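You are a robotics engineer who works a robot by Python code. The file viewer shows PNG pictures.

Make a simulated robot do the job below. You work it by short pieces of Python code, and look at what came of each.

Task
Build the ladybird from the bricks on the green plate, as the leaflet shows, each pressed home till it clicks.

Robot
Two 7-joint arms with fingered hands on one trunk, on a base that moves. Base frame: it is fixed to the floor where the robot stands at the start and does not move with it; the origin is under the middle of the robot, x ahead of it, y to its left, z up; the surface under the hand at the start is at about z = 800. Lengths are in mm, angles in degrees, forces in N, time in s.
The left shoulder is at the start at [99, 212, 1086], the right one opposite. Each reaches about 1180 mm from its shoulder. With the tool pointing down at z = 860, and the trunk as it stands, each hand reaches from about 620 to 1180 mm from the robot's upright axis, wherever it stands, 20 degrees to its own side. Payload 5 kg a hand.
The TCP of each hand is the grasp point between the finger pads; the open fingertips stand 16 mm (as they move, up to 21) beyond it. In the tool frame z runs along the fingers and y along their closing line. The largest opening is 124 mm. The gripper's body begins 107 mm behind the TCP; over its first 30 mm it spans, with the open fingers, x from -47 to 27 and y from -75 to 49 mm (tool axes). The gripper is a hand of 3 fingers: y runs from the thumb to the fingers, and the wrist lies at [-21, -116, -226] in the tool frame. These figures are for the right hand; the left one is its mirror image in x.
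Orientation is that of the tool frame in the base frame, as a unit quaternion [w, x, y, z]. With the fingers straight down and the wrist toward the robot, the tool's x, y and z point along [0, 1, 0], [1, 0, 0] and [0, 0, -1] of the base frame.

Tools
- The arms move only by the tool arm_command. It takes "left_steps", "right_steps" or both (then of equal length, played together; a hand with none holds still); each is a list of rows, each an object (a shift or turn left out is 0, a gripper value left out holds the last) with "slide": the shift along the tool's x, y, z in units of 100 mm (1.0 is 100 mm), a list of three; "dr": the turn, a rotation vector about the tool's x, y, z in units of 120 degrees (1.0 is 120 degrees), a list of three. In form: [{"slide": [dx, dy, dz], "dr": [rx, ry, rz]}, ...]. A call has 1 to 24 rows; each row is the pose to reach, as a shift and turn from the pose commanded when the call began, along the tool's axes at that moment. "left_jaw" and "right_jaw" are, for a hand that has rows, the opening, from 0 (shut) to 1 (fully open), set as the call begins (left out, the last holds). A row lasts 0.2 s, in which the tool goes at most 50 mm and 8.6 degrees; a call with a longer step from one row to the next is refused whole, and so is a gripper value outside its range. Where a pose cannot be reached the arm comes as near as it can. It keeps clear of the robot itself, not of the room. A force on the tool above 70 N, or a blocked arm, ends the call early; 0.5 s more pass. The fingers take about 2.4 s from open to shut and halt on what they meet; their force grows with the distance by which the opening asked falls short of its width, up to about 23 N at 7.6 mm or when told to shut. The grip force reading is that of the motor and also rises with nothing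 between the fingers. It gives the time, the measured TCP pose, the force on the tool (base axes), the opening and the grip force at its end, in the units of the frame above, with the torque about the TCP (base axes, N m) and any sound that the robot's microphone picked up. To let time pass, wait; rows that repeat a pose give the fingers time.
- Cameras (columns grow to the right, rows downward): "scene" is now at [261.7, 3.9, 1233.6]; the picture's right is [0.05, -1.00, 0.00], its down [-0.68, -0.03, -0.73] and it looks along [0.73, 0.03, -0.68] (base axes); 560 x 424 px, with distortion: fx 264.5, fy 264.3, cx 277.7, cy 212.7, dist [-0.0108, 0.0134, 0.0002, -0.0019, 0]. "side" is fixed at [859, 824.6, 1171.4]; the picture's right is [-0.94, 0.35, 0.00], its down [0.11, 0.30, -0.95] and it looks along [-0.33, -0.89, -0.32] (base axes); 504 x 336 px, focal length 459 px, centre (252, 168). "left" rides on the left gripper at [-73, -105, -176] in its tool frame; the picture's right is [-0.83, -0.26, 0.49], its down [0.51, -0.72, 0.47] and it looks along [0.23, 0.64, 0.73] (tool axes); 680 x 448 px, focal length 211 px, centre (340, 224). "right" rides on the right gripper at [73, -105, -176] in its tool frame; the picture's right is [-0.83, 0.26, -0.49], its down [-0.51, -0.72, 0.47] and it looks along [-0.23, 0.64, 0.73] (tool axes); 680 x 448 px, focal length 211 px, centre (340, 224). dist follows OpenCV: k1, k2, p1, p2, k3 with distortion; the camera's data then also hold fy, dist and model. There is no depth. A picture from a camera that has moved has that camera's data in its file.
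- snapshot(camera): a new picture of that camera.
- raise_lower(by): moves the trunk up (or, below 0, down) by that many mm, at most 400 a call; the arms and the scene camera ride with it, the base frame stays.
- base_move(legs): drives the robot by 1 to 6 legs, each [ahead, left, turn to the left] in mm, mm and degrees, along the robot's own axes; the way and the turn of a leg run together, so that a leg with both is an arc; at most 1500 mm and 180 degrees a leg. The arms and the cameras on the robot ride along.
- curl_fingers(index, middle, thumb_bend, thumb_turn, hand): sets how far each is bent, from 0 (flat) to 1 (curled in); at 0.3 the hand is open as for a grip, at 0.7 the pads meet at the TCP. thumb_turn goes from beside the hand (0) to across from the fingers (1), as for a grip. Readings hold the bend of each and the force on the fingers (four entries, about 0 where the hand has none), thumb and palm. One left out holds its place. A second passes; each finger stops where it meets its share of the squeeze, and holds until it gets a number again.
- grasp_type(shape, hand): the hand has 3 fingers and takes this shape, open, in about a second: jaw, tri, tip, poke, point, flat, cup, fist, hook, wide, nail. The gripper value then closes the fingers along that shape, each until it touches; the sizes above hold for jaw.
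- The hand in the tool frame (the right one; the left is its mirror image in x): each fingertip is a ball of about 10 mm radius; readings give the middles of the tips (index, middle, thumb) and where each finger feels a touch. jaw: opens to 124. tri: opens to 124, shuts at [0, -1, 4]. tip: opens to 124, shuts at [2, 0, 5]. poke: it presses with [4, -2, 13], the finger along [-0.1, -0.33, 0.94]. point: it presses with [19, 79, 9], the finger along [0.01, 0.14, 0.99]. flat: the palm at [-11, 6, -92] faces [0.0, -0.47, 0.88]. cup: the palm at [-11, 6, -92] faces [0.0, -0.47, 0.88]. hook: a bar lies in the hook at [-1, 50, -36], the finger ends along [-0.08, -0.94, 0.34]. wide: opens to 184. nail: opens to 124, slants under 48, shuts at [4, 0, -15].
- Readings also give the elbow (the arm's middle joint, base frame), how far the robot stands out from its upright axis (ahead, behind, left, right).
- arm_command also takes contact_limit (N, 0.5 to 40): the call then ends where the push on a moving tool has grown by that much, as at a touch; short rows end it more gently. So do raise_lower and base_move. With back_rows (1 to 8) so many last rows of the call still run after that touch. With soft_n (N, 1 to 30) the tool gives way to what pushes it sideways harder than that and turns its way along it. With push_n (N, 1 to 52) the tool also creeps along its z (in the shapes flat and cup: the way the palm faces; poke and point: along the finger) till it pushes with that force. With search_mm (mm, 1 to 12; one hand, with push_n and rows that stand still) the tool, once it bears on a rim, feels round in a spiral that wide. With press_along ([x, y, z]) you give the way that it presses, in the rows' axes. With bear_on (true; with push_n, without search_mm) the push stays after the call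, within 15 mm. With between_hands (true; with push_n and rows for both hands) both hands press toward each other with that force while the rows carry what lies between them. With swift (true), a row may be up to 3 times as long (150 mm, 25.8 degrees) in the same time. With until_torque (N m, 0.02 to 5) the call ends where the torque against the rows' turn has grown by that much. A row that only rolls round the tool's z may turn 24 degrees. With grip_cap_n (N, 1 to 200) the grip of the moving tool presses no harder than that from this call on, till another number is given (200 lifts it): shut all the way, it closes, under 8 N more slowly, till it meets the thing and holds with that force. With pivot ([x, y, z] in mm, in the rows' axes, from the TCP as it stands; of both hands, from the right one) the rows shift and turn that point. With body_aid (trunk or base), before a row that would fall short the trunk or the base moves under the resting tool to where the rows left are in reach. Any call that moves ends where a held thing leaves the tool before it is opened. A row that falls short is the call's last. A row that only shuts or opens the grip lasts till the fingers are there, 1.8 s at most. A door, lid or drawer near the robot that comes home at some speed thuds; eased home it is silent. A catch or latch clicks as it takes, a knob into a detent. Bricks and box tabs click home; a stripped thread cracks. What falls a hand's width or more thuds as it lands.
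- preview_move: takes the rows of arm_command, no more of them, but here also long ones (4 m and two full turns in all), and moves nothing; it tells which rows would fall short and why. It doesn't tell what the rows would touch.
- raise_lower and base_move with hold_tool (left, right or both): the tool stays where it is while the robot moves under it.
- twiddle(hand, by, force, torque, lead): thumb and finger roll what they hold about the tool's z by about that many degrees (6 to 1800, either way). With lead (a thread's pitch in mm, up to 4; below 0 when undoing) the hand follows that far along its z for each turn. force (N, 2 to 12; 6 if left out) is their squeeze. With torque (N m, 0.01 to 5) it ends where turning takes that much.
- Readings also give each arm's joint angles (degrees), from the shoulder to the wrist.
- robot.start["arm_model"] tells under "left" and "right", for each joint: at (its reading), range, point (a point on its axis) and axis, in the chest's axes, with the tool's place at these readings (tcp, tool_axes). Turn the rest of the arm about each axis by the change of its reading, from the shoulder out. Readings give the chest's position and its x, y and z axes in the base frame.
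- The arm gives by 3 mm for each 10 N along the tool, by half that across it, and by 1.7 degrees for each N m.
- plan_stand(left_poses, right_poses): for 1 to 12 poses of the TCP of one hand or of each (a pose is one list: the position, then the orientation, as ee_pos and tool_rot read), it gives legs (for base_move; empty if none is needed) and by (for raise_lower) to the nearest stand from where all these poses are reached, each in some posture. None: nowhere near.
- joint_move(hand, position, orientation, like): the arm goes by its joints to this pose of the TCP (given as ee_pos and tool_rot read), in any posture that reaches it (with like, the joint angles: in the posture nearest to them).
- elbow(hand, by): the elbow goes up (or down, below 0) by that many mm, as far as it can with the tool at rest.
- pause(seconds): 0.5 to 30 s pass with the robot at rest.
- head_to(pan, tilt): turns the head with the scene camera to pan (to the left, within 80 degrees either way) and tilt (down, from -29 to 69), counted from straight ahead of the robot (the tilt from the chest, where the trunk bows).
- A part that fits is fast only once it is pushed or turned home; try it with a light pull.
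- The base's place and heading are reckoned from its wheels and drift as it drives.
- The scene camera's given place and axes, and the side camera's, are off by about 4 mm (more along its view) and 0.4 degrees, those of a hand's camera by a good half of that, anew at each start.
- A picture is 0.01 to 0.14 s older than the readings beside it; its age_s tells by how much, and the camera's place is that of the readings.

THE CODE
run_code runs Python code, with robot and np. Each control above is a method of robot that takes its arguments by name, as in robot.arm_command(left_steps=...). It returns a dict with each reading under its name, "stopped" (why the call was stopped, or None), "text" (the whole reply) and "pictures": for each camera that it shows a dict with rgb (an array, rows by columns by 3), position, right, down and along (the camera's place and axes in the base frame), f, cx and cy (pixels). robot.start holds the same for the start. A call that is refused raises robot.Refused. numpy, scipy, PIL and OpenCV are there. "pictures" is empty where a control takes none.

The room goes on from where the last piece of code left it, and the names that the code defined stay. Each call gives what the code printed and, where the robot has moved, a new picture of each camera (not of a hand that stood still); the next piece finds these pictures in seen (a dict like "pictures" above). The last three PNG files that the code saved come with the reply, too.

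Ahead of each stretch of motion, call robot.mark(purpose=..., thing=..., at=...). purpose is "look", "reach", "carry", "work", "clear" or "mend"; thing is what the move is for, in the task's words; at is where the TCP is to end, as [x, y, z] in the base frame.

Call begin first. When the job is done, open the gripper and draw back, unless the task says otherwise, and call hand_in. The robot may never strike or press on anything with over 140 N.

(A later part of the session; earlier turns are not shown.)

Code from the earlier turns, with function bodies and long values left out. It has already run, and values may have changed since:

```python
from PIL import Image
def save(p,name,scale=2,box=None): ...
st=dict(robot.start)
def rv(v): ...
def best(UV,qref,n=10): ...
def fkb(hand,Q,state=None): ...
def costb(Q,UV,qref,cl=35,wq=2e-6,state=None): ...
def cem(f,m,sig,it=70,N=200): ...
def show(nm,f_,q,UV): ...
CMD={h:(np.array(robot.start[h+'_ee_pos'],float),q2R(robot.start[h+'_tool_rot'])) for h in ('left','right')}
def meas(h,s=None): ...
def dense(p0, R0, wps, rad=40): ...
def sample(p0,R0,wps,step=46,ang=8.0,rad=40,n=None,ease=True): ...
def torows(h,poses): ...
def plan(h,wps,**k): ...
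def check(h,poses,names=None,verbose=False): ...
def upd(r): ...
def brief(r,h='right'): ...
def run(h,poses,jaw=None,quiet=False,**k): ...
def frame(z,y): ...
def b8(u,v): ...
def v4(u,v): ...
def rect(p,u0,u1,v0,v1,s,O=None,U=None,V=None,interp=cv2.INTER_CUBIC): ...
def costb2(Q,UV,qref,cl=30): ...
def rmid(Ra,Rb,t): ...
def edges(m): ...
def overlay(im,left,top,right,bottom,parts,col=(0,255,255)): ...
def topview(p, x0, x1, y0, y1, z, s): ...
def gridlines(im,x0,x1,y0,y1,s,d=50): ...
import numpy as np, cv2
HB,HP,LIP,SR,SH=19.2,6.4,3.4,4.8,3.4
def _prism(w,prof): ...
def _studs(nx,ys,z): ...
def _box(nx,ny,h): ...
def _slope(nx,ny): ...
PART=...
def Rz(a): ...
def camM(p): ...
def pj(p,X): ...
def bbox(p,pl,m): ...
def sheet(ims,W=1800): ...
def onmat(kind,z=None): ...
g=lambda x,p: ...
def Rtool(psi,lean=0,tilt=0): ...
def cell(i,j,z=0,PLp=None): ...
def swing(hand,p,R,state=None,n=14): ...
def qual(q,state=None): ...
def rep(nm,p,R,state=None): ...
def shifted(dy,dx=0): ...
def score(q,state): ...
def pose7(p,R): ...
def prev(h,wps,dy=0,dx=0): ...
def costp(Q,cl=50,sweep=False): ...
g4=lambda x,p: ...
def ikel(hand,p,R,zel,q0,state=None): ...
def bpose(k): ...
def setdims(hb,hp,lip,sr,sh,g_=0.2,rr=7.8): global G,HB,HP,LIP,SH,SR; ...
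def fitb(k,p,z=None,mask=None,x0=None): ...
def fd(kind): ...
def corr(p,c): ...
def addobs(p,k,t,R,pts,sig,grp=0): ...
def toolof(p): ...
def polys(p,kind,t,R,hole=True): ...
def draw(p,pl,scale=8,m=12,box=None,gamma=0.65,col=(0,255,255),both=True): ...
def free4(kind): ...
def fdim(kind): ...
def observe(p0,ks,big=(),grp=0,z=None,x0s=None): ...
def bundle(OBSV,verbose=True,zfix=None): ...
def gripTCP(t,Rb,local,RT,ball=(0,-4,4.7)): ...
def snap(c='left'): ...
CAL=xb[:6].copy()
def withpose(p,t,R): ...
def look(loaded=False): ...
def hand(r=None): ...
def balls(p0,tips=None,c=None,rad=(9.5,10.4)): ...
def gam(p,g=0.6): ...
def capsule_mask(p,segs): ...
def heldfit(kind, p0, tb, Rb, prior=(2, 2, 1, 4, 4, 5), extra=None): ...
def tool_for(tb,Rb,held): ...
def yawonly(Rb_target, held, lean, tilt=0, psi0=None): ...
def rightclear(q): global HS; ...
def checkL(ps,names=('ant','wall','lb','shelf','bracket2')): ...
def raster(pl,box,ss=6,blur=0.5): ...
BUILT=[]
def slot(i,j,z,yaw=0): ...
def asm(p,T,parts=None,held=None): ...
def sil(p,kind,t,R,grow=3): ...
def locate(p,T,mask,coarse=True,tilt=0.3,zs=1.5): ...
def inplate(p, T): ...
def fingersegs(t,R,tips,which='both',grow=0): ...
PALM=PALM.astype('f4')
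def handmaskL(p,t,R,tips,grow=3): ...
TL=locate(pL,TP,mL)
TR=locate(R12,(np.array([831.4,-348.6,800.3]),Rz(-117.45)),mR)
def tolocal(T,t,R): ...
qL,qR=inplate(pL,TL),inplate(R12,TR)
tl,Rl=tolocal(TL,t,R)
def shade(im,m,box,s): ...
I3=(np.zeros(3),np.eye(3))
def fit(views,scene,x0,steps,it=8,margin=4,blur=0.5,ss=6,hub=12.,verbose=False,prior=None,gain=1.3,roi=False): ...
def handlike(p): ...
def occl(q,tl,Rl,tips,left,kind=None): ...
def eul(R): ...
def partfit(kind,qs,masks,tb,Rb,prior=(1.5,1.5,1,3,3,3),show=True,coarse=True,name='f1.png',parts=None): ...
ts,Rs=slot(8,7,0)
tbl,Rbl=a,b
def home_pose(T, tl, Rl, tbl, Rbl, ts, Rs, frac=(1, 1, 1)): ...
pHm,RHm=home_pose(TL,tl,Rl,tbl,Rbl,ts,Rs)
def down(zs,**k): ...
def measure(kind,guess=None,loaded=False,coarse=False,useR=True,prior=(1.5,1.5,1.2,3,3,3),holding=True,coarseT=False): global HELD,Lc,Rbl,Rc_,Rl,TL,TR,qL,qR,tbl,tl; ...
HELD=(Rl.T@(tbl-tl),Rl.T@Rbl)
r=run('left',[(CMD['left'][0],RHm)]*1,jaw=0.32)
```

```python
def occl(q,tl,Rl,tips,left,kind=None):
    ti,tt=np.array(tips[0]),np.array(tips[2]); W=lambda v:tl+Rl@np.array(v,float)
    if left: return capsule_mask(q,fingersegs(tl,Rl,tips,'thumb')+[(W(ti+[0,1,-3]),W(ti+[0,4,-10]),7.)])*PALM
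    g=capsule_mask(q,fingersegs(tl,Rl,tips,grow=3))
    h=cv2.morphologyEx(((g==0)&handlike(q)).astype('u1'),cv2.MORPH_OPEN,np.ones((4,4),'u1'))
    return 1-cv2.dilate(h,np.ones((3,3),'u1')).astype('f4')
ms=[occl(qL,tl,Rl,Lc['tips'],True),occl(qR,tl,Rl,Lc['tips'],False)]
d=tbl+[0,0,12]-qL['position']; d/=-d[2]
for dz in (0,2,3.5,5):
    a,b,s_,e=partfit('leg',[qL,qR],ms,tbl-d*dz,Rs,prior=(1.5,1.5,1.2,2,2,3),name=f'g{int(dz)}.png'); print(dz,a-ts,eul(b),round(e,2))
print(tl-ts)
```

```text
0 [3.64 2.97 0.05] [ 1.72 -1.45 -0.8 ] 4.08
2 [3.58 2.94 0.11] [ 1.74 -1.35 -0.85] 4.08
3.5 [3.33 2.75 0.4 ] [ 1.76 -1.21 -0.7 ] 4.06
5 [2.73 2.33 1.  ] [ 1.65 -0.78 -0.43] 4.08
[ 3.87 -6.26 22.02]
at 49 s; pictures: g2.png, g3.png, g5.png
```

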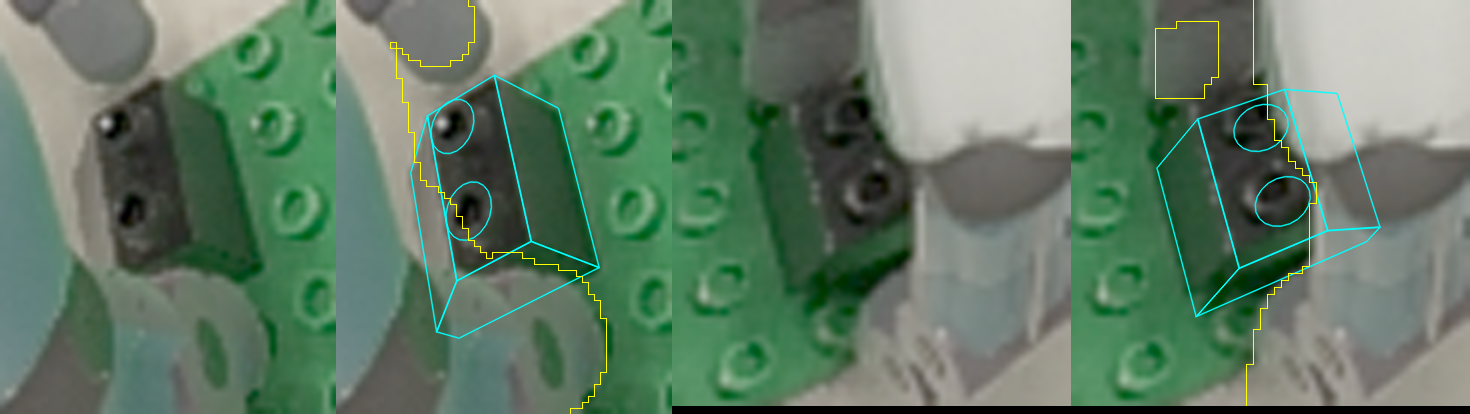

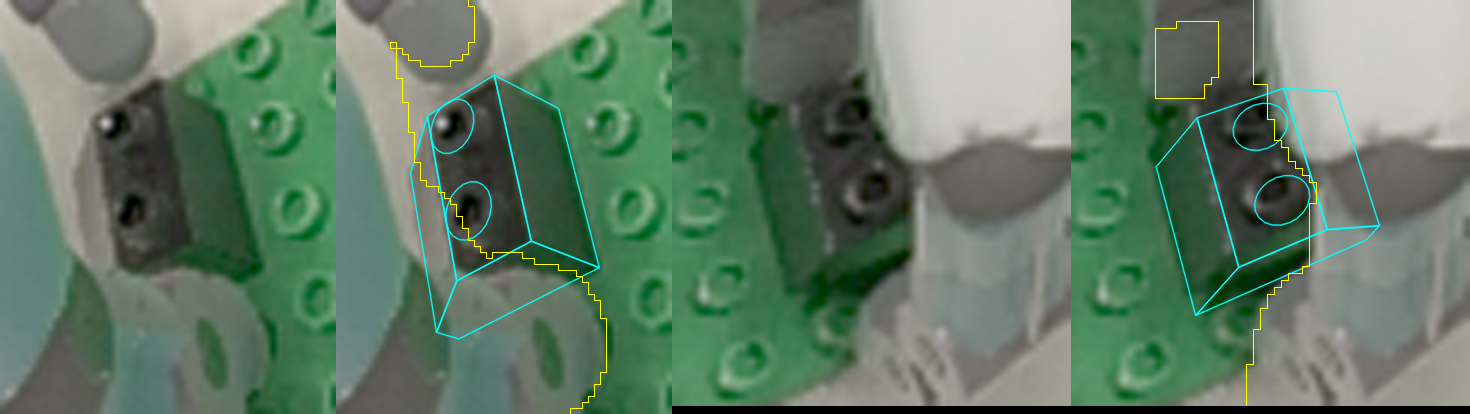

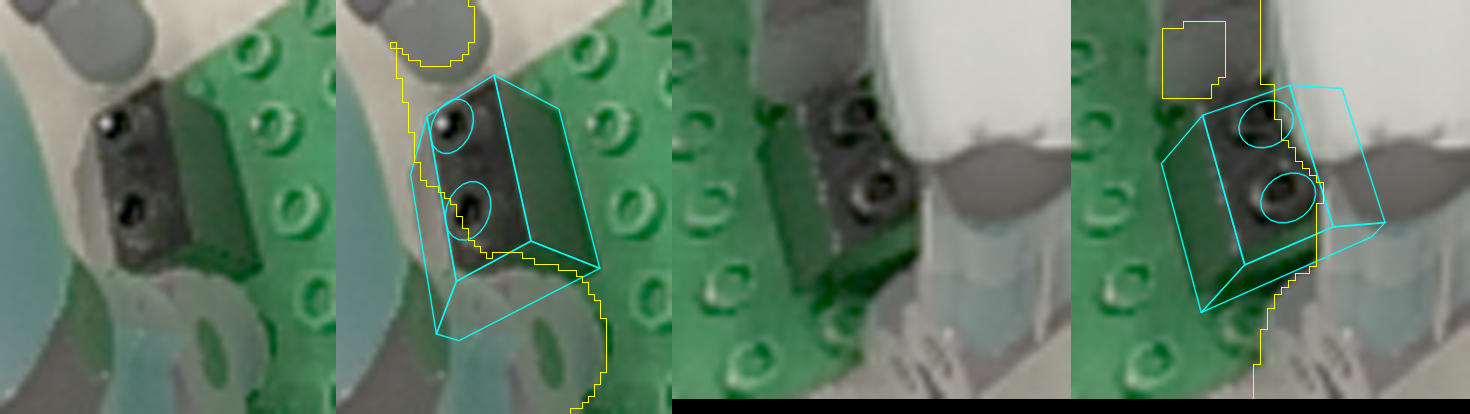

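```python
def bright(q,g=0.5):
    o=dict(q); o['raw']=q['rgb']; o['rgb']=(255*(q['rgb']/255.)**g).astype('f4'); return o
def partfit(kind,qs,masks,tb,Rb,prior=(1.5,1.5,1,3,3,3),show=True,coarse=True,name='f1.png',parts=None):
    c=np.array([0,0,PART[kind]['h']*0.6]); ims=[]; qb=[bright(q) for q in qs]; tb0,Rb0=tb,Rb; x=np.zeros(6)
    def pose(x):
        Rn=rv(np.radians(x[3:6]))@Rb0; return tb0+x[:3]+Rb0@c-Rn@c,Rn
    for blur,mg in ((0.9,3),(0.5,2))[0 if coarse else 1:]:
        vs=[]; bg={}
        for q,m in zip(qb,masks):
            m=m*(1-sil(q,kind,tb,Rb,mg)); vs.append((q,m)); a,b,c_,d=bbox(q,polys(q,kind,tb,Rb),mg+6)
            bg[id(q)]=[(k,u) for k,u in asm(q,I3,parts) if u[:,0].max()>a and u[:,0].min()<c_ and u[:,1].max()>b and u[:,1].min()<d]
        f=lambda x,q: bg[id(q)]+[(5000+k,u) for k,u in polys(q,kind,*pose(x))]
        x,e,s_=fit(vs,f,x,[.35,.35,.35,.9,.9,.9],blur=blur,it=10,prior=np.array(prior),roi=True,margin=6,hub=14); tb,Rb=pose(x)
    if show:
        for q,m in zip(qs,masks):
            pl=polys(q,kind,tb,Rb); box=bbox(q,pl,12); s=int(max(3,min(10,440//max(box[2]-box[0],box[3]-box[1])))); ims.append(shade(draw(q,pl,s,box=box,gamma=0.5),m,box,s))
        Image.fromarray(sheet(ims)).save(name)
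    return tb,Rb,s_,e
for nm,qs,mm,pz in (('L',[qL],ms[:1],.05),('R',[qR],ms[1:],.05),('LR',[qL,qR],ms,.5)):
    a,b,s_,e=partfit('leg',qs,mm,ts+[0.5,0,4.2],Rs,prior=(1.5,1.5,pz,1,1,3)); print(nm,a-ts,eul(b),round(e,2))
```

```text
L [-0.22  0.48  4.2 ] [ 2.35  1.29 -0.13] 6.18
R [0.2 0.1 4.2] [-1.42 -0.48 -0.12] 7.67
LR [0.2  0.68 3.75] [ 2.19  0.94 -0.16] 6.81
at 49 s; pictures: f1.png
```

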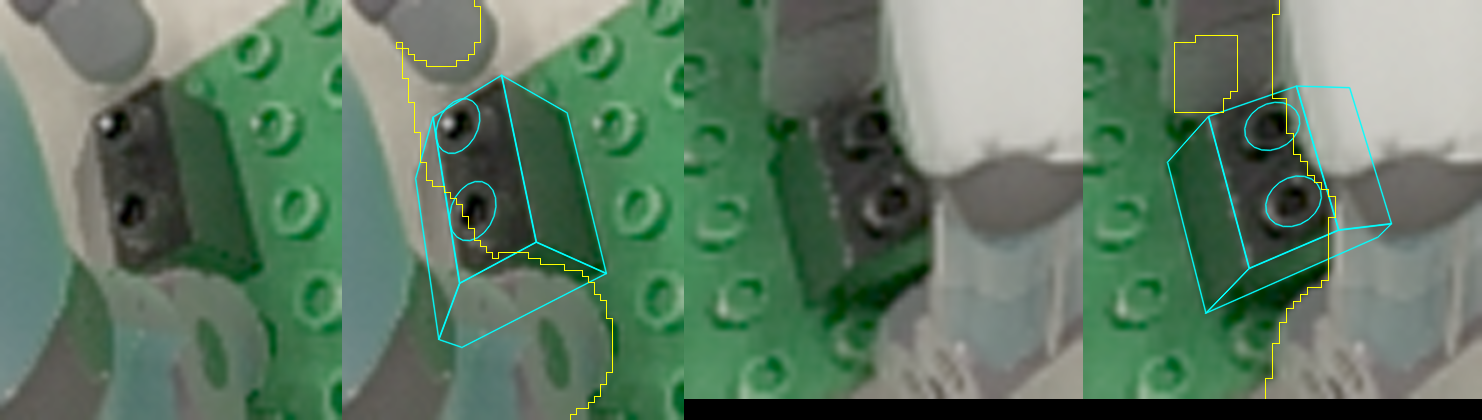

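```python
def pw(local): return TL[0]+Rz(np.degrees(np.arctan2(TL[1][1,0],TL[1][0,0])))@np.array(local,float)
def cmd_off():   # commanded pose minus the pose the pictures were worked out with
    return CMD['left'][0]-Lc['tool'][0]
RPz=Rtool(-117,12)
def press_tcp(local,R,tipz=13.): return pw(local)-R@np.array([0,-0.5,tipz])
pP=press_tcp(ts+[0,-4.5,HB+4.2+4.4+4],RPz); print(pP,CMD['left'][0])
p0,R0=CMD['left']
r=run('left',[(p0+[0,0,6],R0),(p0+[0,0,16],R0),(np.r_[(p0[:2]+pP[:2])/2,pP[2]+2],rmid(R0,RPz,.5)),(pP+[0,0,4],RPz)])
r=run('left',[(pP+[0,0,z],RPz) for z in (4,4,3,2,0)],jaw=0.0,grip_cap_n=8); hand(r)
def vert(R): return [float(v) for v in R.T@np.array([0,0,-1.])]
r=run('left',[(pP,RPz)]*10,push_n=8,press_along=vert(RPz)); hand(r); print(r['text'])
```

```text
[ 844.56 -405.93  851.13] [ 843.99 -409.31  828.59]
t 50.3 left p [ 844.7 -406.8  855.6] err [ 0.14 -0.87  0.47] rot err [-0.15  0.23  0.1 ] F [-0.5, -0.1, 0.0] M [0.0, -0.01, 0.02] w 41.4 g 0.1 
   q [124.5, 3.7, -87.6, 56.1, 118.3, -66.7, -74.5] elb [579.7, 38.0, 1075.9] stopped None ["left joints allow a turn about the tool's z of: [50.0, -50.0]"]
t 53.2 left p [ 845.2 -405.9  851.6] err [0.64 0.03 0.47] rot err [-0.04  0.2   0.12] F [0.4, 0.0, -0.1] M [-0.01, 0.01, -0.01] w 0.2 g 7.7 
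   q [124.2, 3.7, -87.6, 56.2, 118.1, -66.6, -74.6] elb [578.6, 38.4, 1070.5] stopped None ["left joints allow a turn about the tool's z of: [50.0, -50.0]"]
  tips [-3.8, 4.9, 4.5] [-0.2, -9.0, 2.8] touch None ff [0.0, 0.0, 0.0, 0.1, 0.0, 0.0] meanF None
t 55.7 left p [ 843.8 -406.1  847.9] err [0. 0. 0.] rot err [0. 0. 0.] F [-2.1, -0.1, 8.4] M [-0.05, 0.1, -0.01] w 0.2 g 8.3 
   q [123.7, 3.7, -87.3, 56.3, 117.8, -66.4, -74.6] elb [578.6, 39.9, 1066.3] stopped None ["left joints allow a turn about the tool's z of: [50.0, -50.0]"]
  tips [-3.9, 4.0, 5.1] [-0.1, -10.5, 4.5] touch [[-6.4, 5.3, 11.0], None, None] ff [12.7, 0.1, 0.0, 0.0, 0.0, 0.1] meanF [-1.68, -0.13, 5.99]
t: 55.7
left_ee_pos: [843.8, -406.1, 847.9]
left_tool_rot: [0.026, 0.967, -0.231, 0.1]
left_contact_force: [-2.1, -0.1, 8.4]
left_mean force: [-1.68, -0.13, 5.99]
left_moment: [-0.05, 0.1, -0.01]
left_grip_width: 0.2
left_grasp_force: 8.3
left_shape: tip
left_bend: [0.69, 0.97, 0.7, 1.0]
left_finger forces: [12.7, 0.1, 0.0, 0.0, 0.0, 0.1]
left_fingertips: [[-3.9, 4.0, 5.1], [12.0, -4.3, -64.0], [-0.1, -10.5, 4.5]]
left_touch: [[-6.4, 5.3, 11.0], -, -]
left_joint angles: [123.7, 3.7, -87.3, 56.3, 117.8, -66.4, -74.6]
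left_elbow: [578.6, 39.9, 1066.3]
right_ee_pos: [816.3, -474.7, 1114.8]
right_tool_rot: [0.238, 0.585, 0.76, 0.154]
right_contact_force: [-0.6, 0.3, 0.6]
right_mean force: [0.09, -0.08, 0.05]
right_moment: [0.0, 0.0, 0.01]
right_grip_width: 123.7
right_grasp_force: 0.0
right_shape: jaw
right_bend: [0.3, 0.3, 0.3, 0.97]
right_finger forces: [0.0, 0.0, 0.1, 0.0, 0.0, 0.1]
right_fingertips: [[8.9, 71.4, 3.5], [-15.6, 72.5, 4.7], [0.4, -72.5, 2.0]]
right_joint angles: [106.2, 62.1, -43.5, 115.9, -130.1, 65.8, -150.6]
right_elbow: [336.2, -792.8, 1025.5]
left joints allow a turn about the tool's z of: [50.0, -50.0]
trunk travel left (down, up): [-275.0, 288.0]
robot x, y, heading: [0.6, -167.1, 0.2]
stands out: [942.0, 298.0, 290.0, 717.0]
chest position: [81.8, -166.0, 1097.9]
chest axes: [[0.808, -0.0035, -0.5892], [0.0041, 1.0, -0.0002], [0.5892, -0.0023, 0.808]]
head pan, tilt: [8.0, 41.9]
at 56 s; pictures: scene, left, side
```

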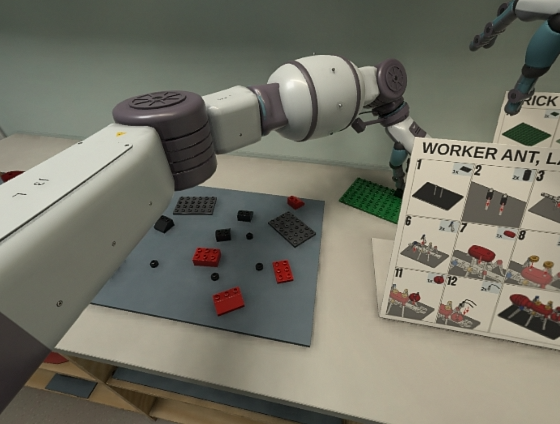

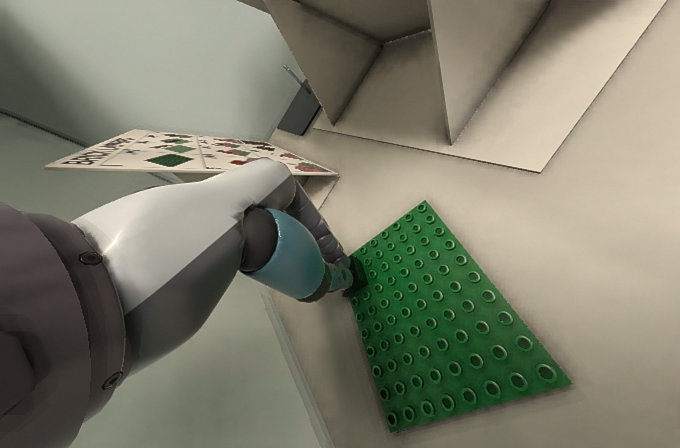

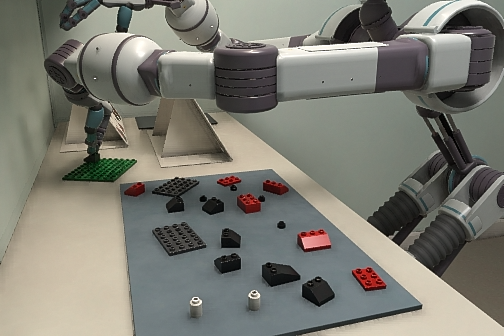

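```python
r=run('left',[CMD['left']]*8,push_n=20,press_along=vert(CMD['left'][1])); hand(r)
```

```text
t 57.8 left p [ 843.8 -406.5  847.7] err [0. 0. 0.] rot err [0. 0. 0.] F [-0.9, -0.4, 17.2] M [-0.07, 0.15, 0.03] w 0.2 g 8.0 
   q [123.5, 3.9, -87.1, 56.6, 117.4, -66.0, -74.6] elb [578.2, 38.7, 1064.3] stopped None ["left joints allow a turn about the tool's z of: [50.0, -50.0]"]
  tips [-3.9, 4.0, 5.1] [1.4, -12.1, 3.7] touch [[-6.5, 6.2, 13.4], None, None] ff [21.7, 0.1, 0.0, 0.0, 0.0, 0.0] meanF [-1.41, -0.53, 17.87]
at 58 s; pictures: scene, side
```

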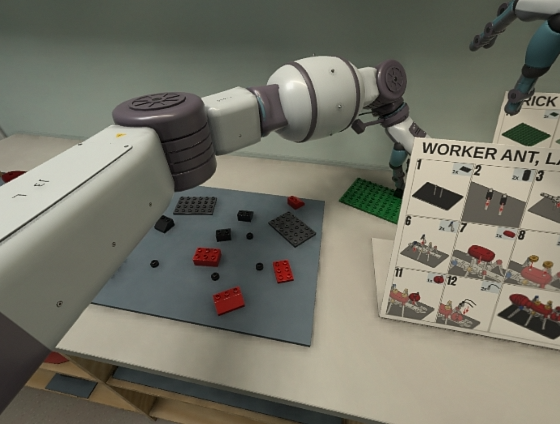

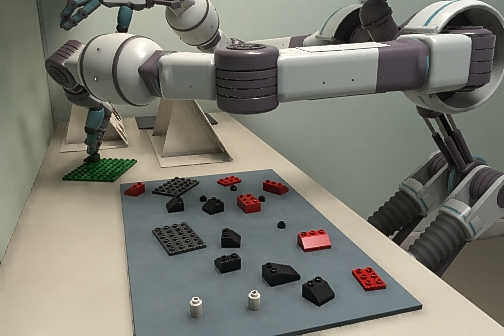

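```python
def measure(kind,guess=None,loaded=False,coarse=False,useR=True,prior=(1.5,1.5,0.7,2,2,3),holding=True,coarseT=False):
    global TL,TR,qL,qR,tl,Rl,tbl,Rbl,HELD,Lc,Rc_,ms
    Lc=look(loaded); t,R=Lc['tool']; pL=corr(Lc,CAL); tips=Lc['tips']
    tb,Rb=(t+R@HELD[0],R@HELD[1]) if guess is None else (TL[0]+TL[1]@guess[0],TL[1]@guess[1])
    TL=locate(pL,TL,handmaskL(pL,t,R,tips)*sil(pL,kind,tb,Rb,4),coarse=coarseT)
    qL=inplate(pL,TL); tl,Rl=tolocal(TL,t,R); tbl,Rbl=tolocal(TL,tb,Rb) if guess is None else guess
    qs,ms=[qL],[occl(qL,tl,Rl,tips,True)]
    if useR:
        Rc_=snap('right'); q=inplate(Rc_,TR); m=capsule_mask(q,fingersegs(tl,Rl,tips,grow=4))*sil(q,kind,tbl,Rbl,5)
        TR=locate(Rc_,TR,m,coarse=coarseT,tilt=0.4); qR=inplate(Rc_,TR); qs.append(qR); ms.append(occl(qR,tl,Rl,tips,False))
    tbl,Rbl,s_,e=partfit(kind,qs,ms,tbl,Rbl,prior=prior,coarse=coarse or guess is not None)
    if holding: HELD=(Rl.T@(tbl-tl),Rl.T@Rbl)
    print('part offset',tbl-ts,'rot',eul(Rbl@Rs.T),'+-',s_,'rms',round(e,1),'| tcp',tl-ts)
measure('leg',guess=(ts+[0.1,0.3,4],Rs),loaded=True,holding=False)
save(gam(snap('side')),'f2.png',16,(65,135,135,190))
```

```text
plate [ 831.03 -343.97  800.32] yaw -116.94 tilt [-0.1   0.06] rms 6.0
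   plate [ 831.11 -347.59  801.16] yaw -117.42 tilt [-0.21  0.17] rms 5.1
part offset [0.18 0.54 2.11] rot [ 3.5   2.36 -1.32] +- [0.12 0.15 0.25 0.43 0.57 0.37] rms 7.5 | tcp [ 2.02 -8.24 40.86]
at 58 s; pictures: f1.png, f2.png
```

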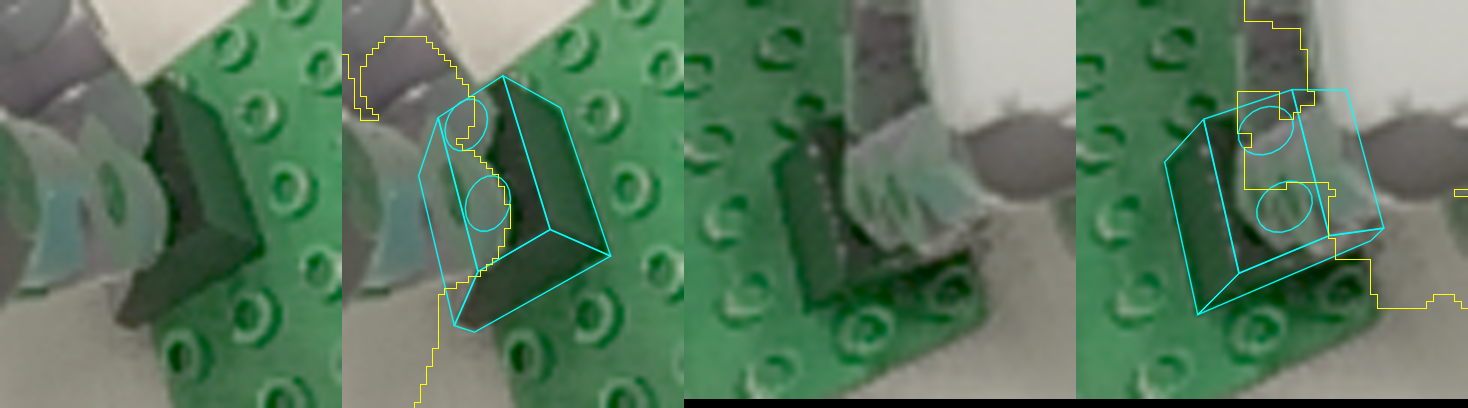

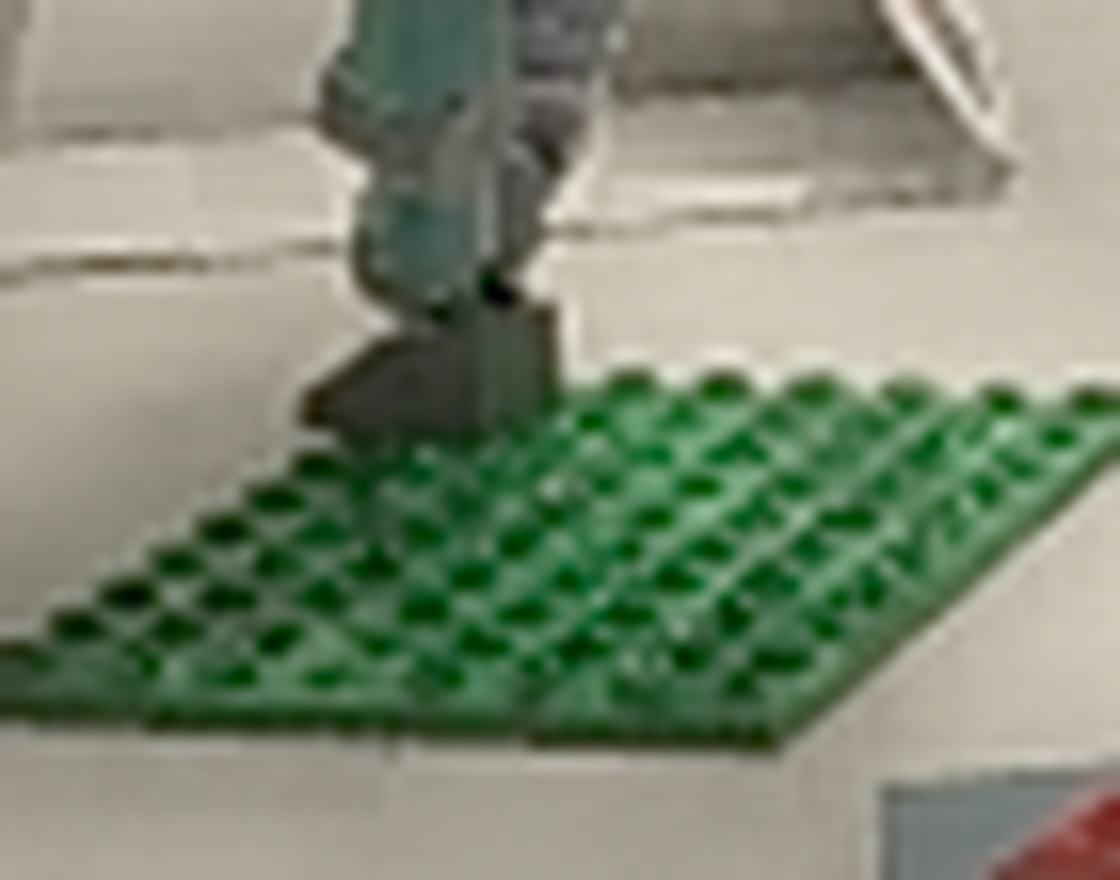

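```python
r=run('left',[CMD['left']]*8,push_n=32,press_along=vert(CMD['left'][1])); hand(r)
```

```text
t 59.8 left p [ 842.8 -406.1  846.3] err [0. 0. 0.] rot err [0. 0. 0.] F [1.1, -1.5, 31.8] M [-0.21, 0.24, 0.04] w 0.2 g 7.6 
   q [123.2, 4.0, -86.8, 56.8, 117.1, -65.8, -74.7] elb [580.1, 40.0, 1063.9] stopped None ["left joints allow a turn about the tool's z of: [50.0, -50.0]"]
  tips [-4.2, 3.3, 3.9] [0.7, -11.1, 4.3] touch [[-6.0, 5.0, 12.7], None, None] ff [41.4, 0.0, 0.0, 0.1, 0.0, 0.1] meanF [0.04, -0.45, 29.59]
at 60 s; pictures: scene, side
```

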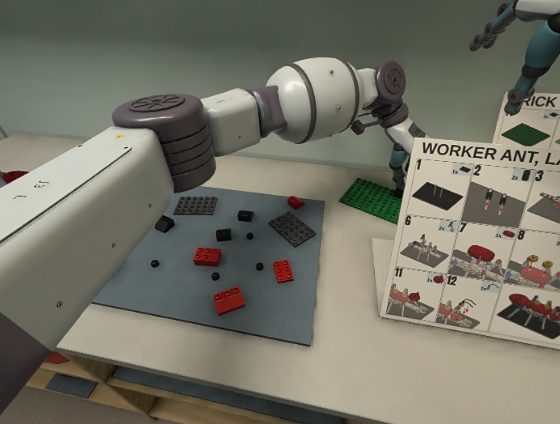

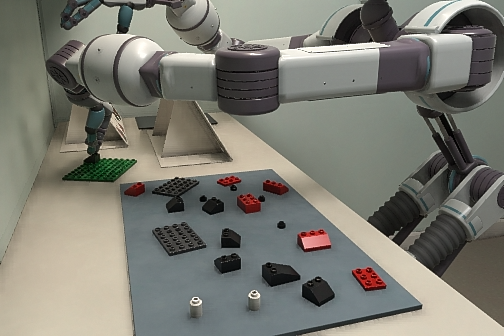

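```python
r=upd(robot.pause(seconds=0.5)); brief(r,'left'); hand(r)
measure('leg',guess=(ts+[0.1,0.3,2],Rs),loaded=True,holding=False,prior=(1.5,1.5,1.2,4,4,3))
print('index centre',tl+Rl@np.array(st['left_fingertips'][0])-ts,'thumb',tl+Rl@np.array(st['left_fingertips'][2])-ts)
```

```text
t 60.3 left p [ 842.8 -406.1  846.3] err [0. 0. 0.] rot err [0. 0. 0.] F [0.6, -1.3, 32.0] M [-0.15, 0.22, -0.03] w 0.2 g 7.4 
   q [123.2, 4.0, -86.8, 56.8, 117.1, -65.8, -74.7] elb [580.1, 40.0, 1063.9] stopped None []
  tips [-4.2, 3.3, 3.9] [0.7, -11.1, 4.3] touch [[-7.0, 5.5, 12.8], None, None] ff [41.4, 0.0, 0.1, 0.0, 0.0, 0.1] meanF [0.88, -0.57, 32.17]
   plate [ 830.29 -343.97  799.58] yaw -116.88 tilt [-0.12 -0.01] rms 6.0
   plate [ 831.42 -348.31  800.1 ] yaw -117.45 tilt [-0.1   0.31] rms 5.4
part offset [0.55 0.73 0.62] rot [ 3.8  -0.08 -1.16] +- [0.13 0.15 0.26 0.38 0.53 0.39] rms 7.4 | tcp [ 2.11 -8.76 40.4 ]
index centre [  5.47 -12.02  35.72] thumb [-8.95 -7.17 36.23]
at 60 s; pictures: scene, side, f1.png
```

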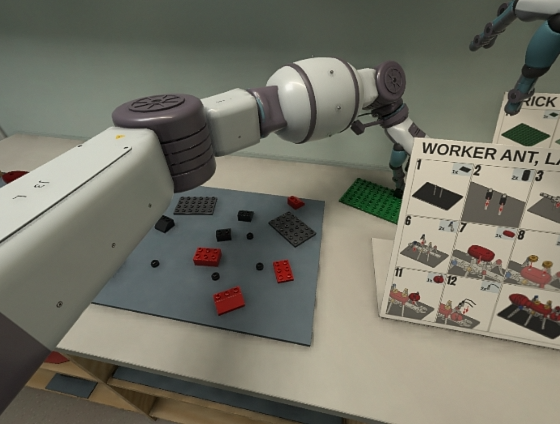

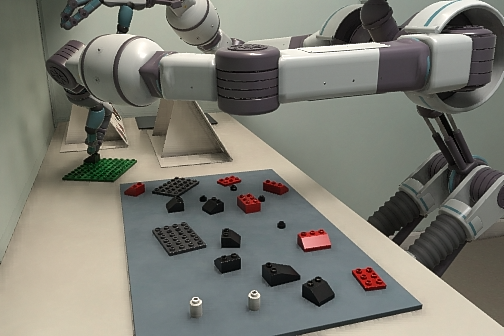

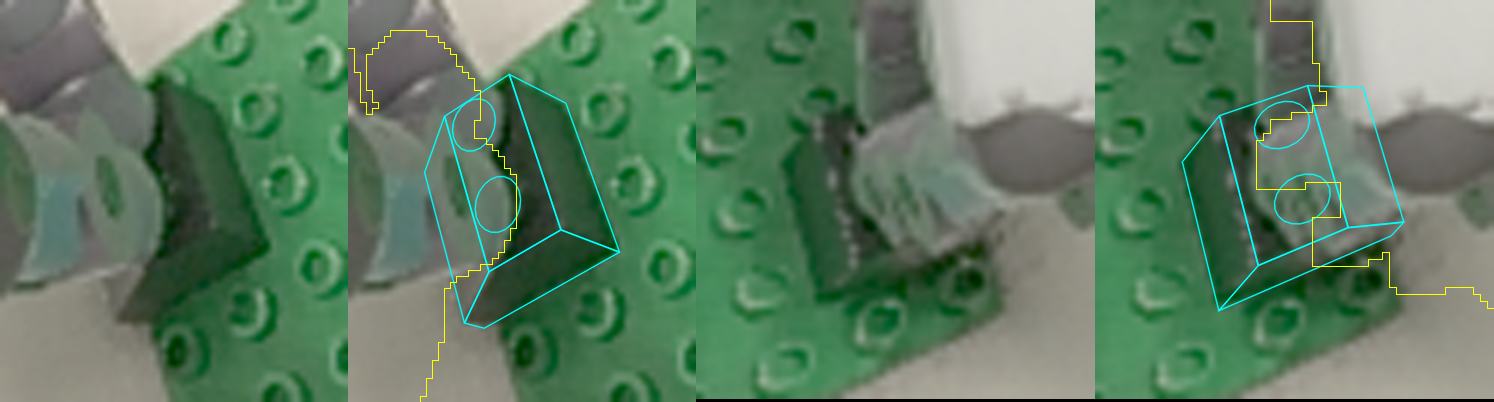

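```python
CZ=0.48
def run(h,poses,jaw=None,quiet=False,**k):
    a={h+'_steps':torows(h,poses)}
    if jaw is not None: a[h+'_jaw']=float(jaw)
    r=upd(robot.arm_command(**a,**k))
    if 'left_touch' not in r: st['left_touch']=None
    if r['stopped'] or 'push_n' in k or 'soft_n' in k:
        p,R=meas(h); F=np.array(r[h+'_contact_force']); CMD[h]=(p-np.array([0.2,0.2,CZ])*F*(np.abs(F)>1.5),poses[-1][1] if not r['stopped'] else R); UNSURE[0]=True
    else: CMD[h]=poses[-1]
    if not quiet: brief(r,h)
    return r
UNSURE=[False]
def resync(h='left'):
    p,R=meas(h); print('   resync',p-CMD[h][0]); CMD[h]=(p,CMD[h][1]); UNSURE[0]=False
p,R=meas('left'); CMD['left']=(p-[0,0,32*CZ],RPz)
p2=p+Rz(-117)@np.array([-7,15,0])
r=run('left',[(p+[0,0,-6],RPz),(p+[0,0,2],RPz),(p+[0,0,5],RPz),((p+p2)/2+[0,0,5],RPz),(p2+[0,0,4],RPz),(p2+[0,0,2],RPz)]); hand(r)
```

```text
t 61.8 left p [ 860.9 -406.6  844. ] err [ 1.56  0.07 -4.3 ] rot err [0.06 0.06 0.02] F [0.8, 0.7, -0.5] M [-0.02, -0.01, -0.03] w 0.2 g 8.5 
   q [123.0, 1.9, -85.7, 51.8, 116.7, -68.3, -76.9] elb [580.0, 23.7, 1063.2] stopped None ["left joints allow a turn about the tool's z of: [30.0, -50.0]"]
  tips [-3.0, 5.0, 5.6] [1.2, -10.6, 4.6] touch None ff [0.0, 0.0, 0.0, 0.0, 0.0, 0.0] meanF None
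at 62 s; pictures: scene, right, left, side
```

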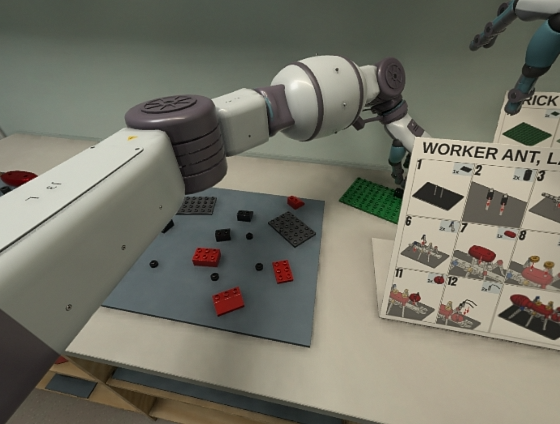

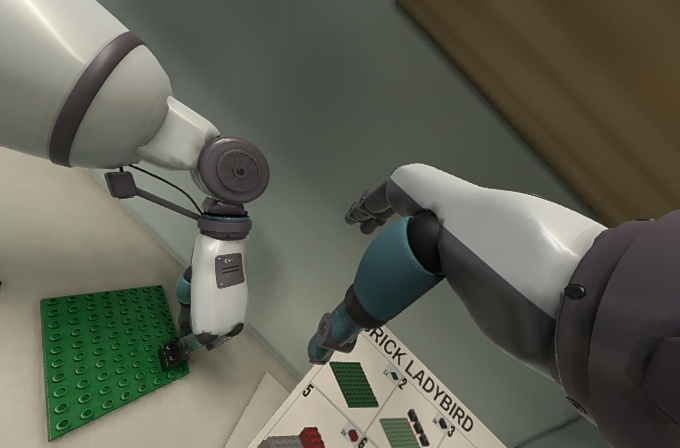

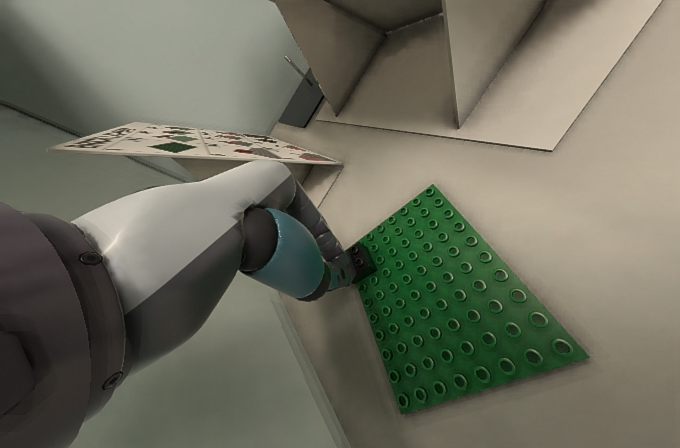

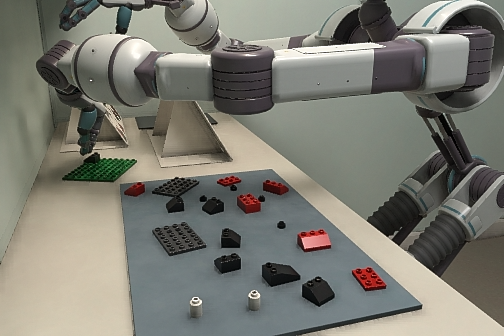

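```python
CZ=0.58; resync()
measure('leg',guess=(ts+[0.1,0.3,1.5],Rs),holding=False,prior=(1.5,1.5,1.2,4,4,3))
print('index centre',tl+Rl@np.array(st['left_fingertips'][0])-ts,'thumb',tl+Rl@np.array(st['left_fingertips'][2])-ts)
```

```text
resync [ 1.56  0.07 -4.3 ]
   plate [ 830.5  -344.62  798.75] yaw -117.01 tilt [ 0.19 -0.09] rms 6.5
   plate [ 830.95 -346.71  800.24] yaw -117.44 tilt [-0.04  0.32] rms 5.5
part offset [0.6  0.72 1.37] rot [ 6.97 -0.73  0.15] +- [0.11 0.12 0.18 0.33 0.35 0.3 ] rms 7.2 | tcp [-6.56  6.92 39.  ]
index centre [-1.57  5.17 32.89] thumb [-17.17   9.06  34.77]
at 62 s; pictures: f1.png
```

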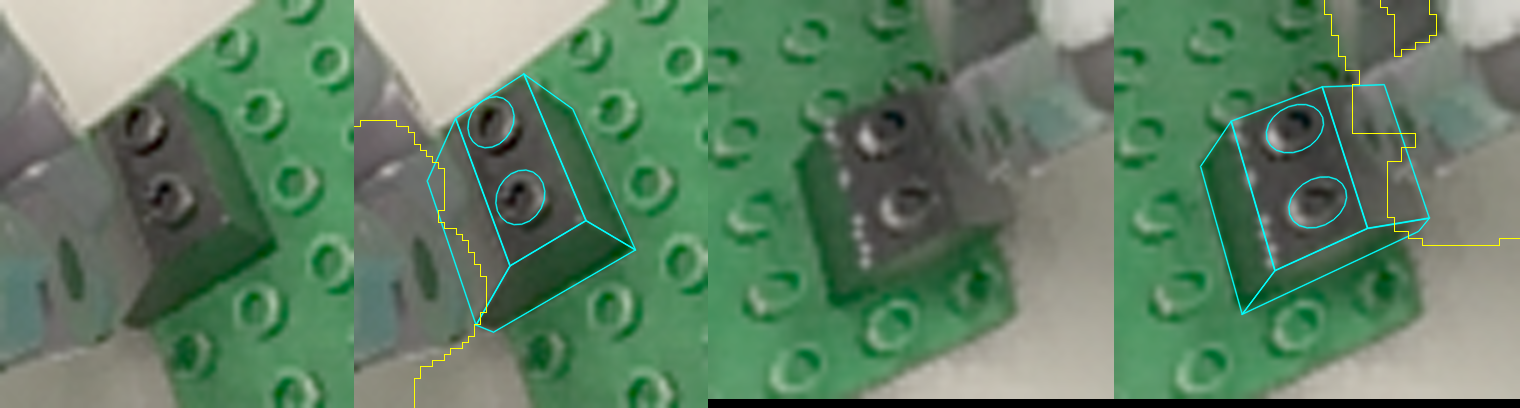

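```python
p=CMD['left'][0]+Rz(-117)@np.array([0,-2.0,0])
r=run('left',[(p,RPz)]*11,push_n=24,press_along=vert(RPz)); hand(r)
```

```text
t 64.2 left p [ 859.5 -406.5  824. ] err [ 1.2  -0.52 13.8 ] rot err [-0.39 -0.3   0.11] F [6.0, -2.6, 23.8] M [-0.04, 0.11, 0.02] w 0.2 g 8.0 
   q [121.1, 2.0, -85.2, 51.9, 115.2, -67.2, -77.6] elb [575.1, 23.0, 1049.5] stopped None ["left joints allow a turn about the tool's z of: [30.0, -50.0]", 'heard: click']
  tips [-3.7, 4.3, 5.3] [1.2, -10.6, 4.6] touch [[-7.2, 2.5, 7.0], None, None] ff [32.3, 0.1, 0.0, 0.0, 0.0, 0.1] meanF [3.13, -1.55, 13.62]
at 64 s; pictures: scene, left, side
```

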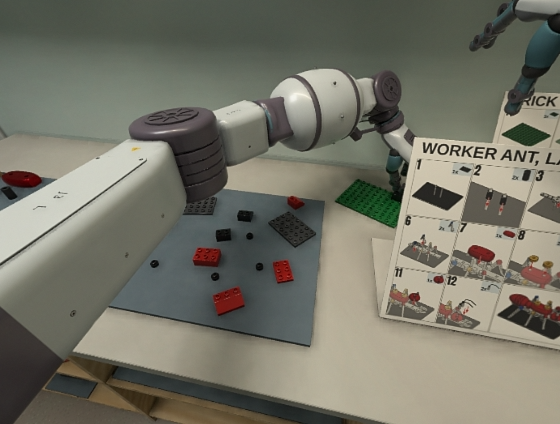

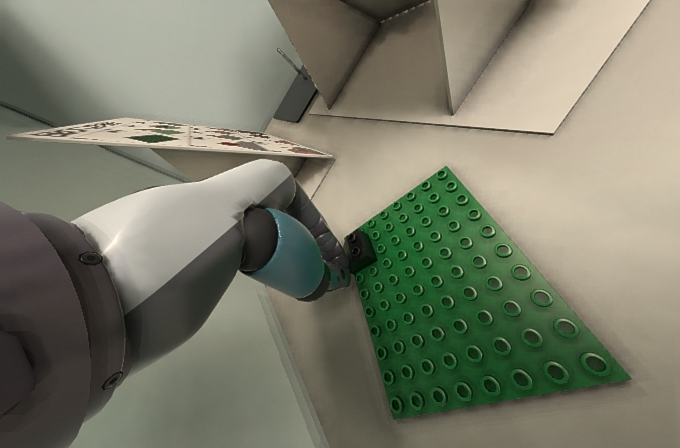

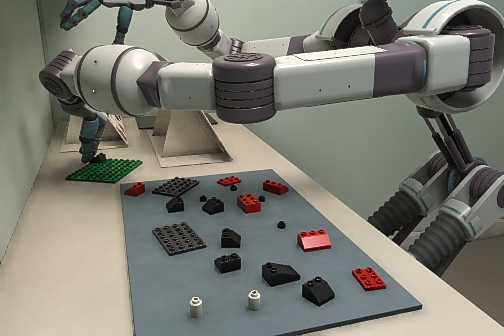

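```python
p=meas('left')[0]; robot.mark(purpose='clear',thing='black slope brick (leg 1)',at=[858,-398,868])
r=run('left',[(p+[0,0,-5],RPz),(p+[1,0,8],RPz),(p+[1,1,24],RPz),(p+[0,5,38],RPz),(p+[-1,8,44],RPz)]); hand(r)
```

```text
t 65.7 left p [ 859.2 -397.8  869.2] err [0.7 0.7 1.2] rot err [ 0.14 -0.08  0.03] F [-0.4, -0.3, 0.1] M [0.02, 0.0, 0.01] w 0.2 g 8.0 
   q [123.9, 3.1, -84.1, 53.5, 115.8, -69.8, -75.4] elb [577.0, 34.1, 1070.9] stopped None ["left joints allow a turn about the tool's z of: [40.0, -160.0]"]
  tips [-4.0, 5.5, 4.8] [1.2, -10.6, 4.6] touch None ff [0.0, 0.0, 0.0, 0.1, 0.0, 0.0] meanF None
at 66 s; pictures: scene, left, side
```

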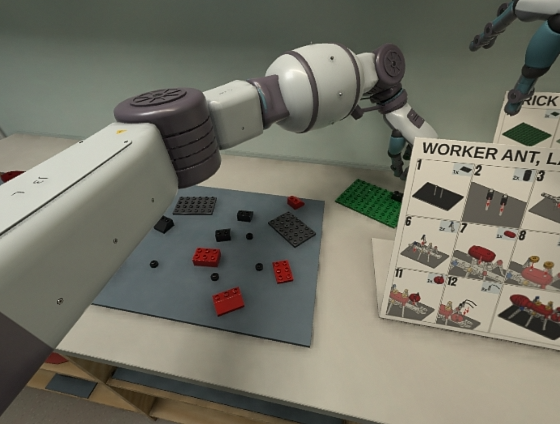

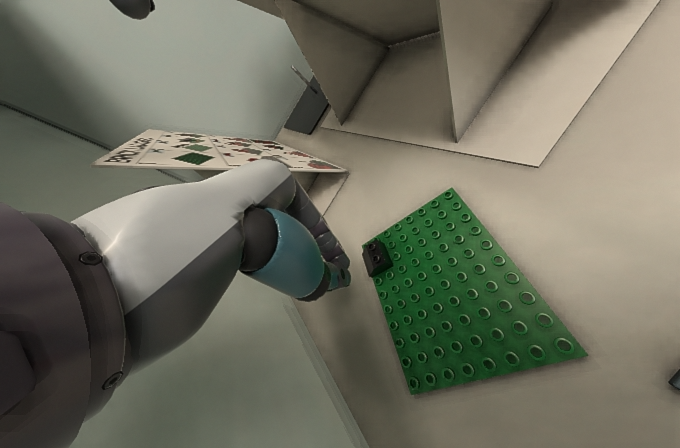

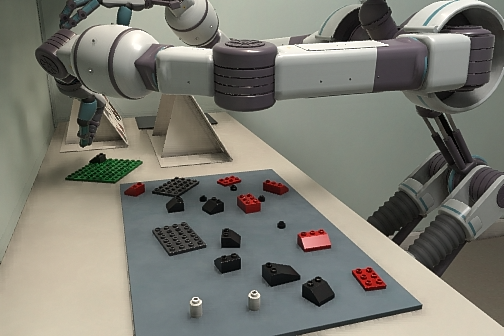

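```python
resync()
def greenpose(p,yaw0):
    im=p['rgb'].astype(int); g=((im[...,1]>1.4*im[...,0])&(im[...,1]>1.25*im[...,2])&(im[...,1]>25)).astype('u1')
    g=cv2.morphologyEx(g,cv2.MORPH_OPEN,np.ones((3,3),'u1')); n,lab,stt,_=cv2.connectedComponentsWithStats(g); k=1+np.argmax(stt[1:,4]); ys,xs=np.nonzero(lab==k)
    d=np.c_[(xs+.5-p['cx'])/p['f'],(ys+.5-p['cy'])/p['f'],np.ones(len(xs))]@camM(p); X=p['position']+d*((805.5-p['position'][2])/d[:,2:])
    (cx,cy),(w,h),a=cv2.minAreaRect(X[:,:2].astype('f4')); a=a if w>h else a+90; a=(a-yaw0+90)%180-90+yaw0
    print('   outline',round(cx,1),round(cy,1),round(w),round(h),round(a,1)); return np.array([cx,cy,800.]),Rz(a)
TL=greenpose(corr(look(),CAL),-117); TR=greenpose(snap('right'),-117)
measure('leg',guess=(ts+[0,0,0.2],Rs),holding=False,prior=(1.5,1.5,1.2,4,4,3),coarseT=True)
```

```text
resync [0.7 0.7 1.2]
   outline 821.1 -335.8 160 127 -121.0
   outline 822.2 -339.9 161 128 -121.5
   plate [ 820.83 -335.65  799.93] yaw -121.09 tilt [ 0.36 -0.17] rms 6.3
   plate [ 822.39 -339.65  800.22] yaw -121.40 tilt [-0.33  0.16] rms 5.3
part offset [ 0.36  0.38 -0.24] rot [0.97 0.01 0.01] +- [0.07 0.07 0.12 0.16 0.25 0.21] rms 6.6 | tcp [-14.64  16.53  63.23]
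at 66 s; pictures: f1.png
```

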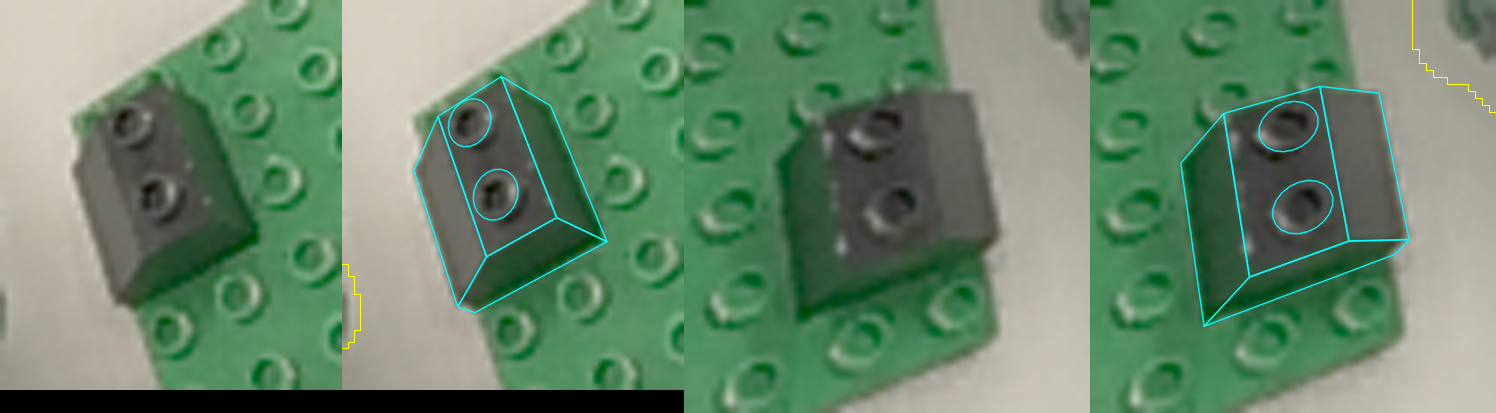

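```python
BUILT.append(('leg',*slot(8,7,0)))
def pyaw(): return np.degrees(np.arctan2(TL[1][1,0],TL[1][0,0]))
RN=Rtool(pyaw(),4)
pN=pw(ts+[0,-7.5,HB])-RN@np.array([-3.5,-0.4,-3.3]); print(pN)
ps=plan('left',[(pN+[0,0,30],RN,10),(pN+[0,0,13],RN)],step=10,ang=4,n=7); checkL(ps+[(pN,RN)])
robot.mark(purpose='reach',thing='black slope brick (leg 1) on the green plate',at=pN.tolist())
r=upd(robot.grasp_type(shape='nail',hand='left'))
```

```text
[ 833.71 -399.93  822.48]
8 rows {'ant': (51, 14), 'lb': (85, 5), 'wall': (24, 10), 'shelf': (210, 14), 'bracket2': (150, 14)} right arm 86 elbow z 1050 q [121.  -1. -85.  47. 118. -77. -78.] ikerr 0.2
at 67 s; pictures: scene, left, side
```

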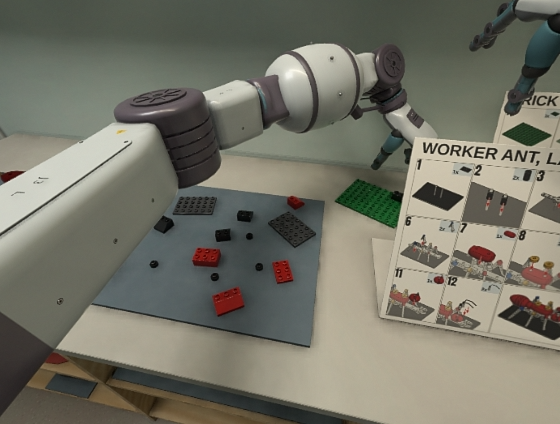

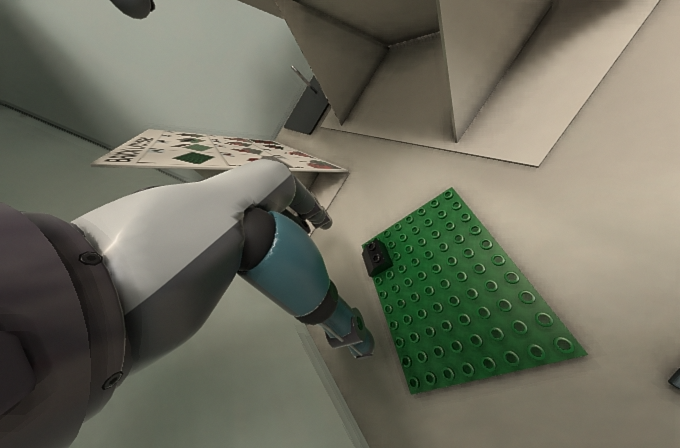

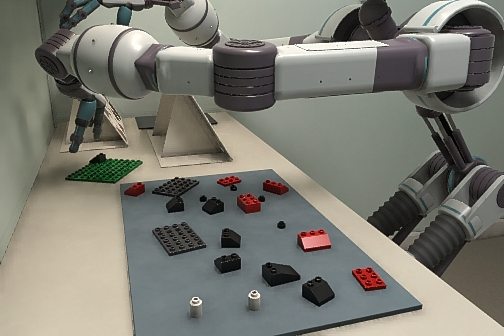

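```python
ps=plan('left',[(pN+[0,0,31],RN)],n=11); ps+=sample(*ps[-1],[(pN+[0,0,11],RN)],n=4)
r=run('left',ps,jaw=16/124,grip_cap_n=8); hand(r)
```

```text
t 70.0 left p [ 833.2 -399.5  831.3] err [-0.51  0.43 -2.18] rot err [-0.19  0.01 -0.02] F [0.1, 0.3, -0.3] M [-0.03, 0.01, 0.0] w 16.2 g 0.0 
   q [121.8, -0.9, -85.0, 47.1, 118.6, -77.3, -78.3] elb [576.8, -1.8, 1054.5] stopped None ["left joints allow a turn about the tool's z of: [20.0, -160.0]"]
  tips [-6.1, 18.0, -13.7] [-3.1, -18.1, -16.4] touch None ff [0.1, 0.0, 0.0, 0.1, 0.1, 0.0] meanF None
at 70 s; pictures: scene, left, side
```

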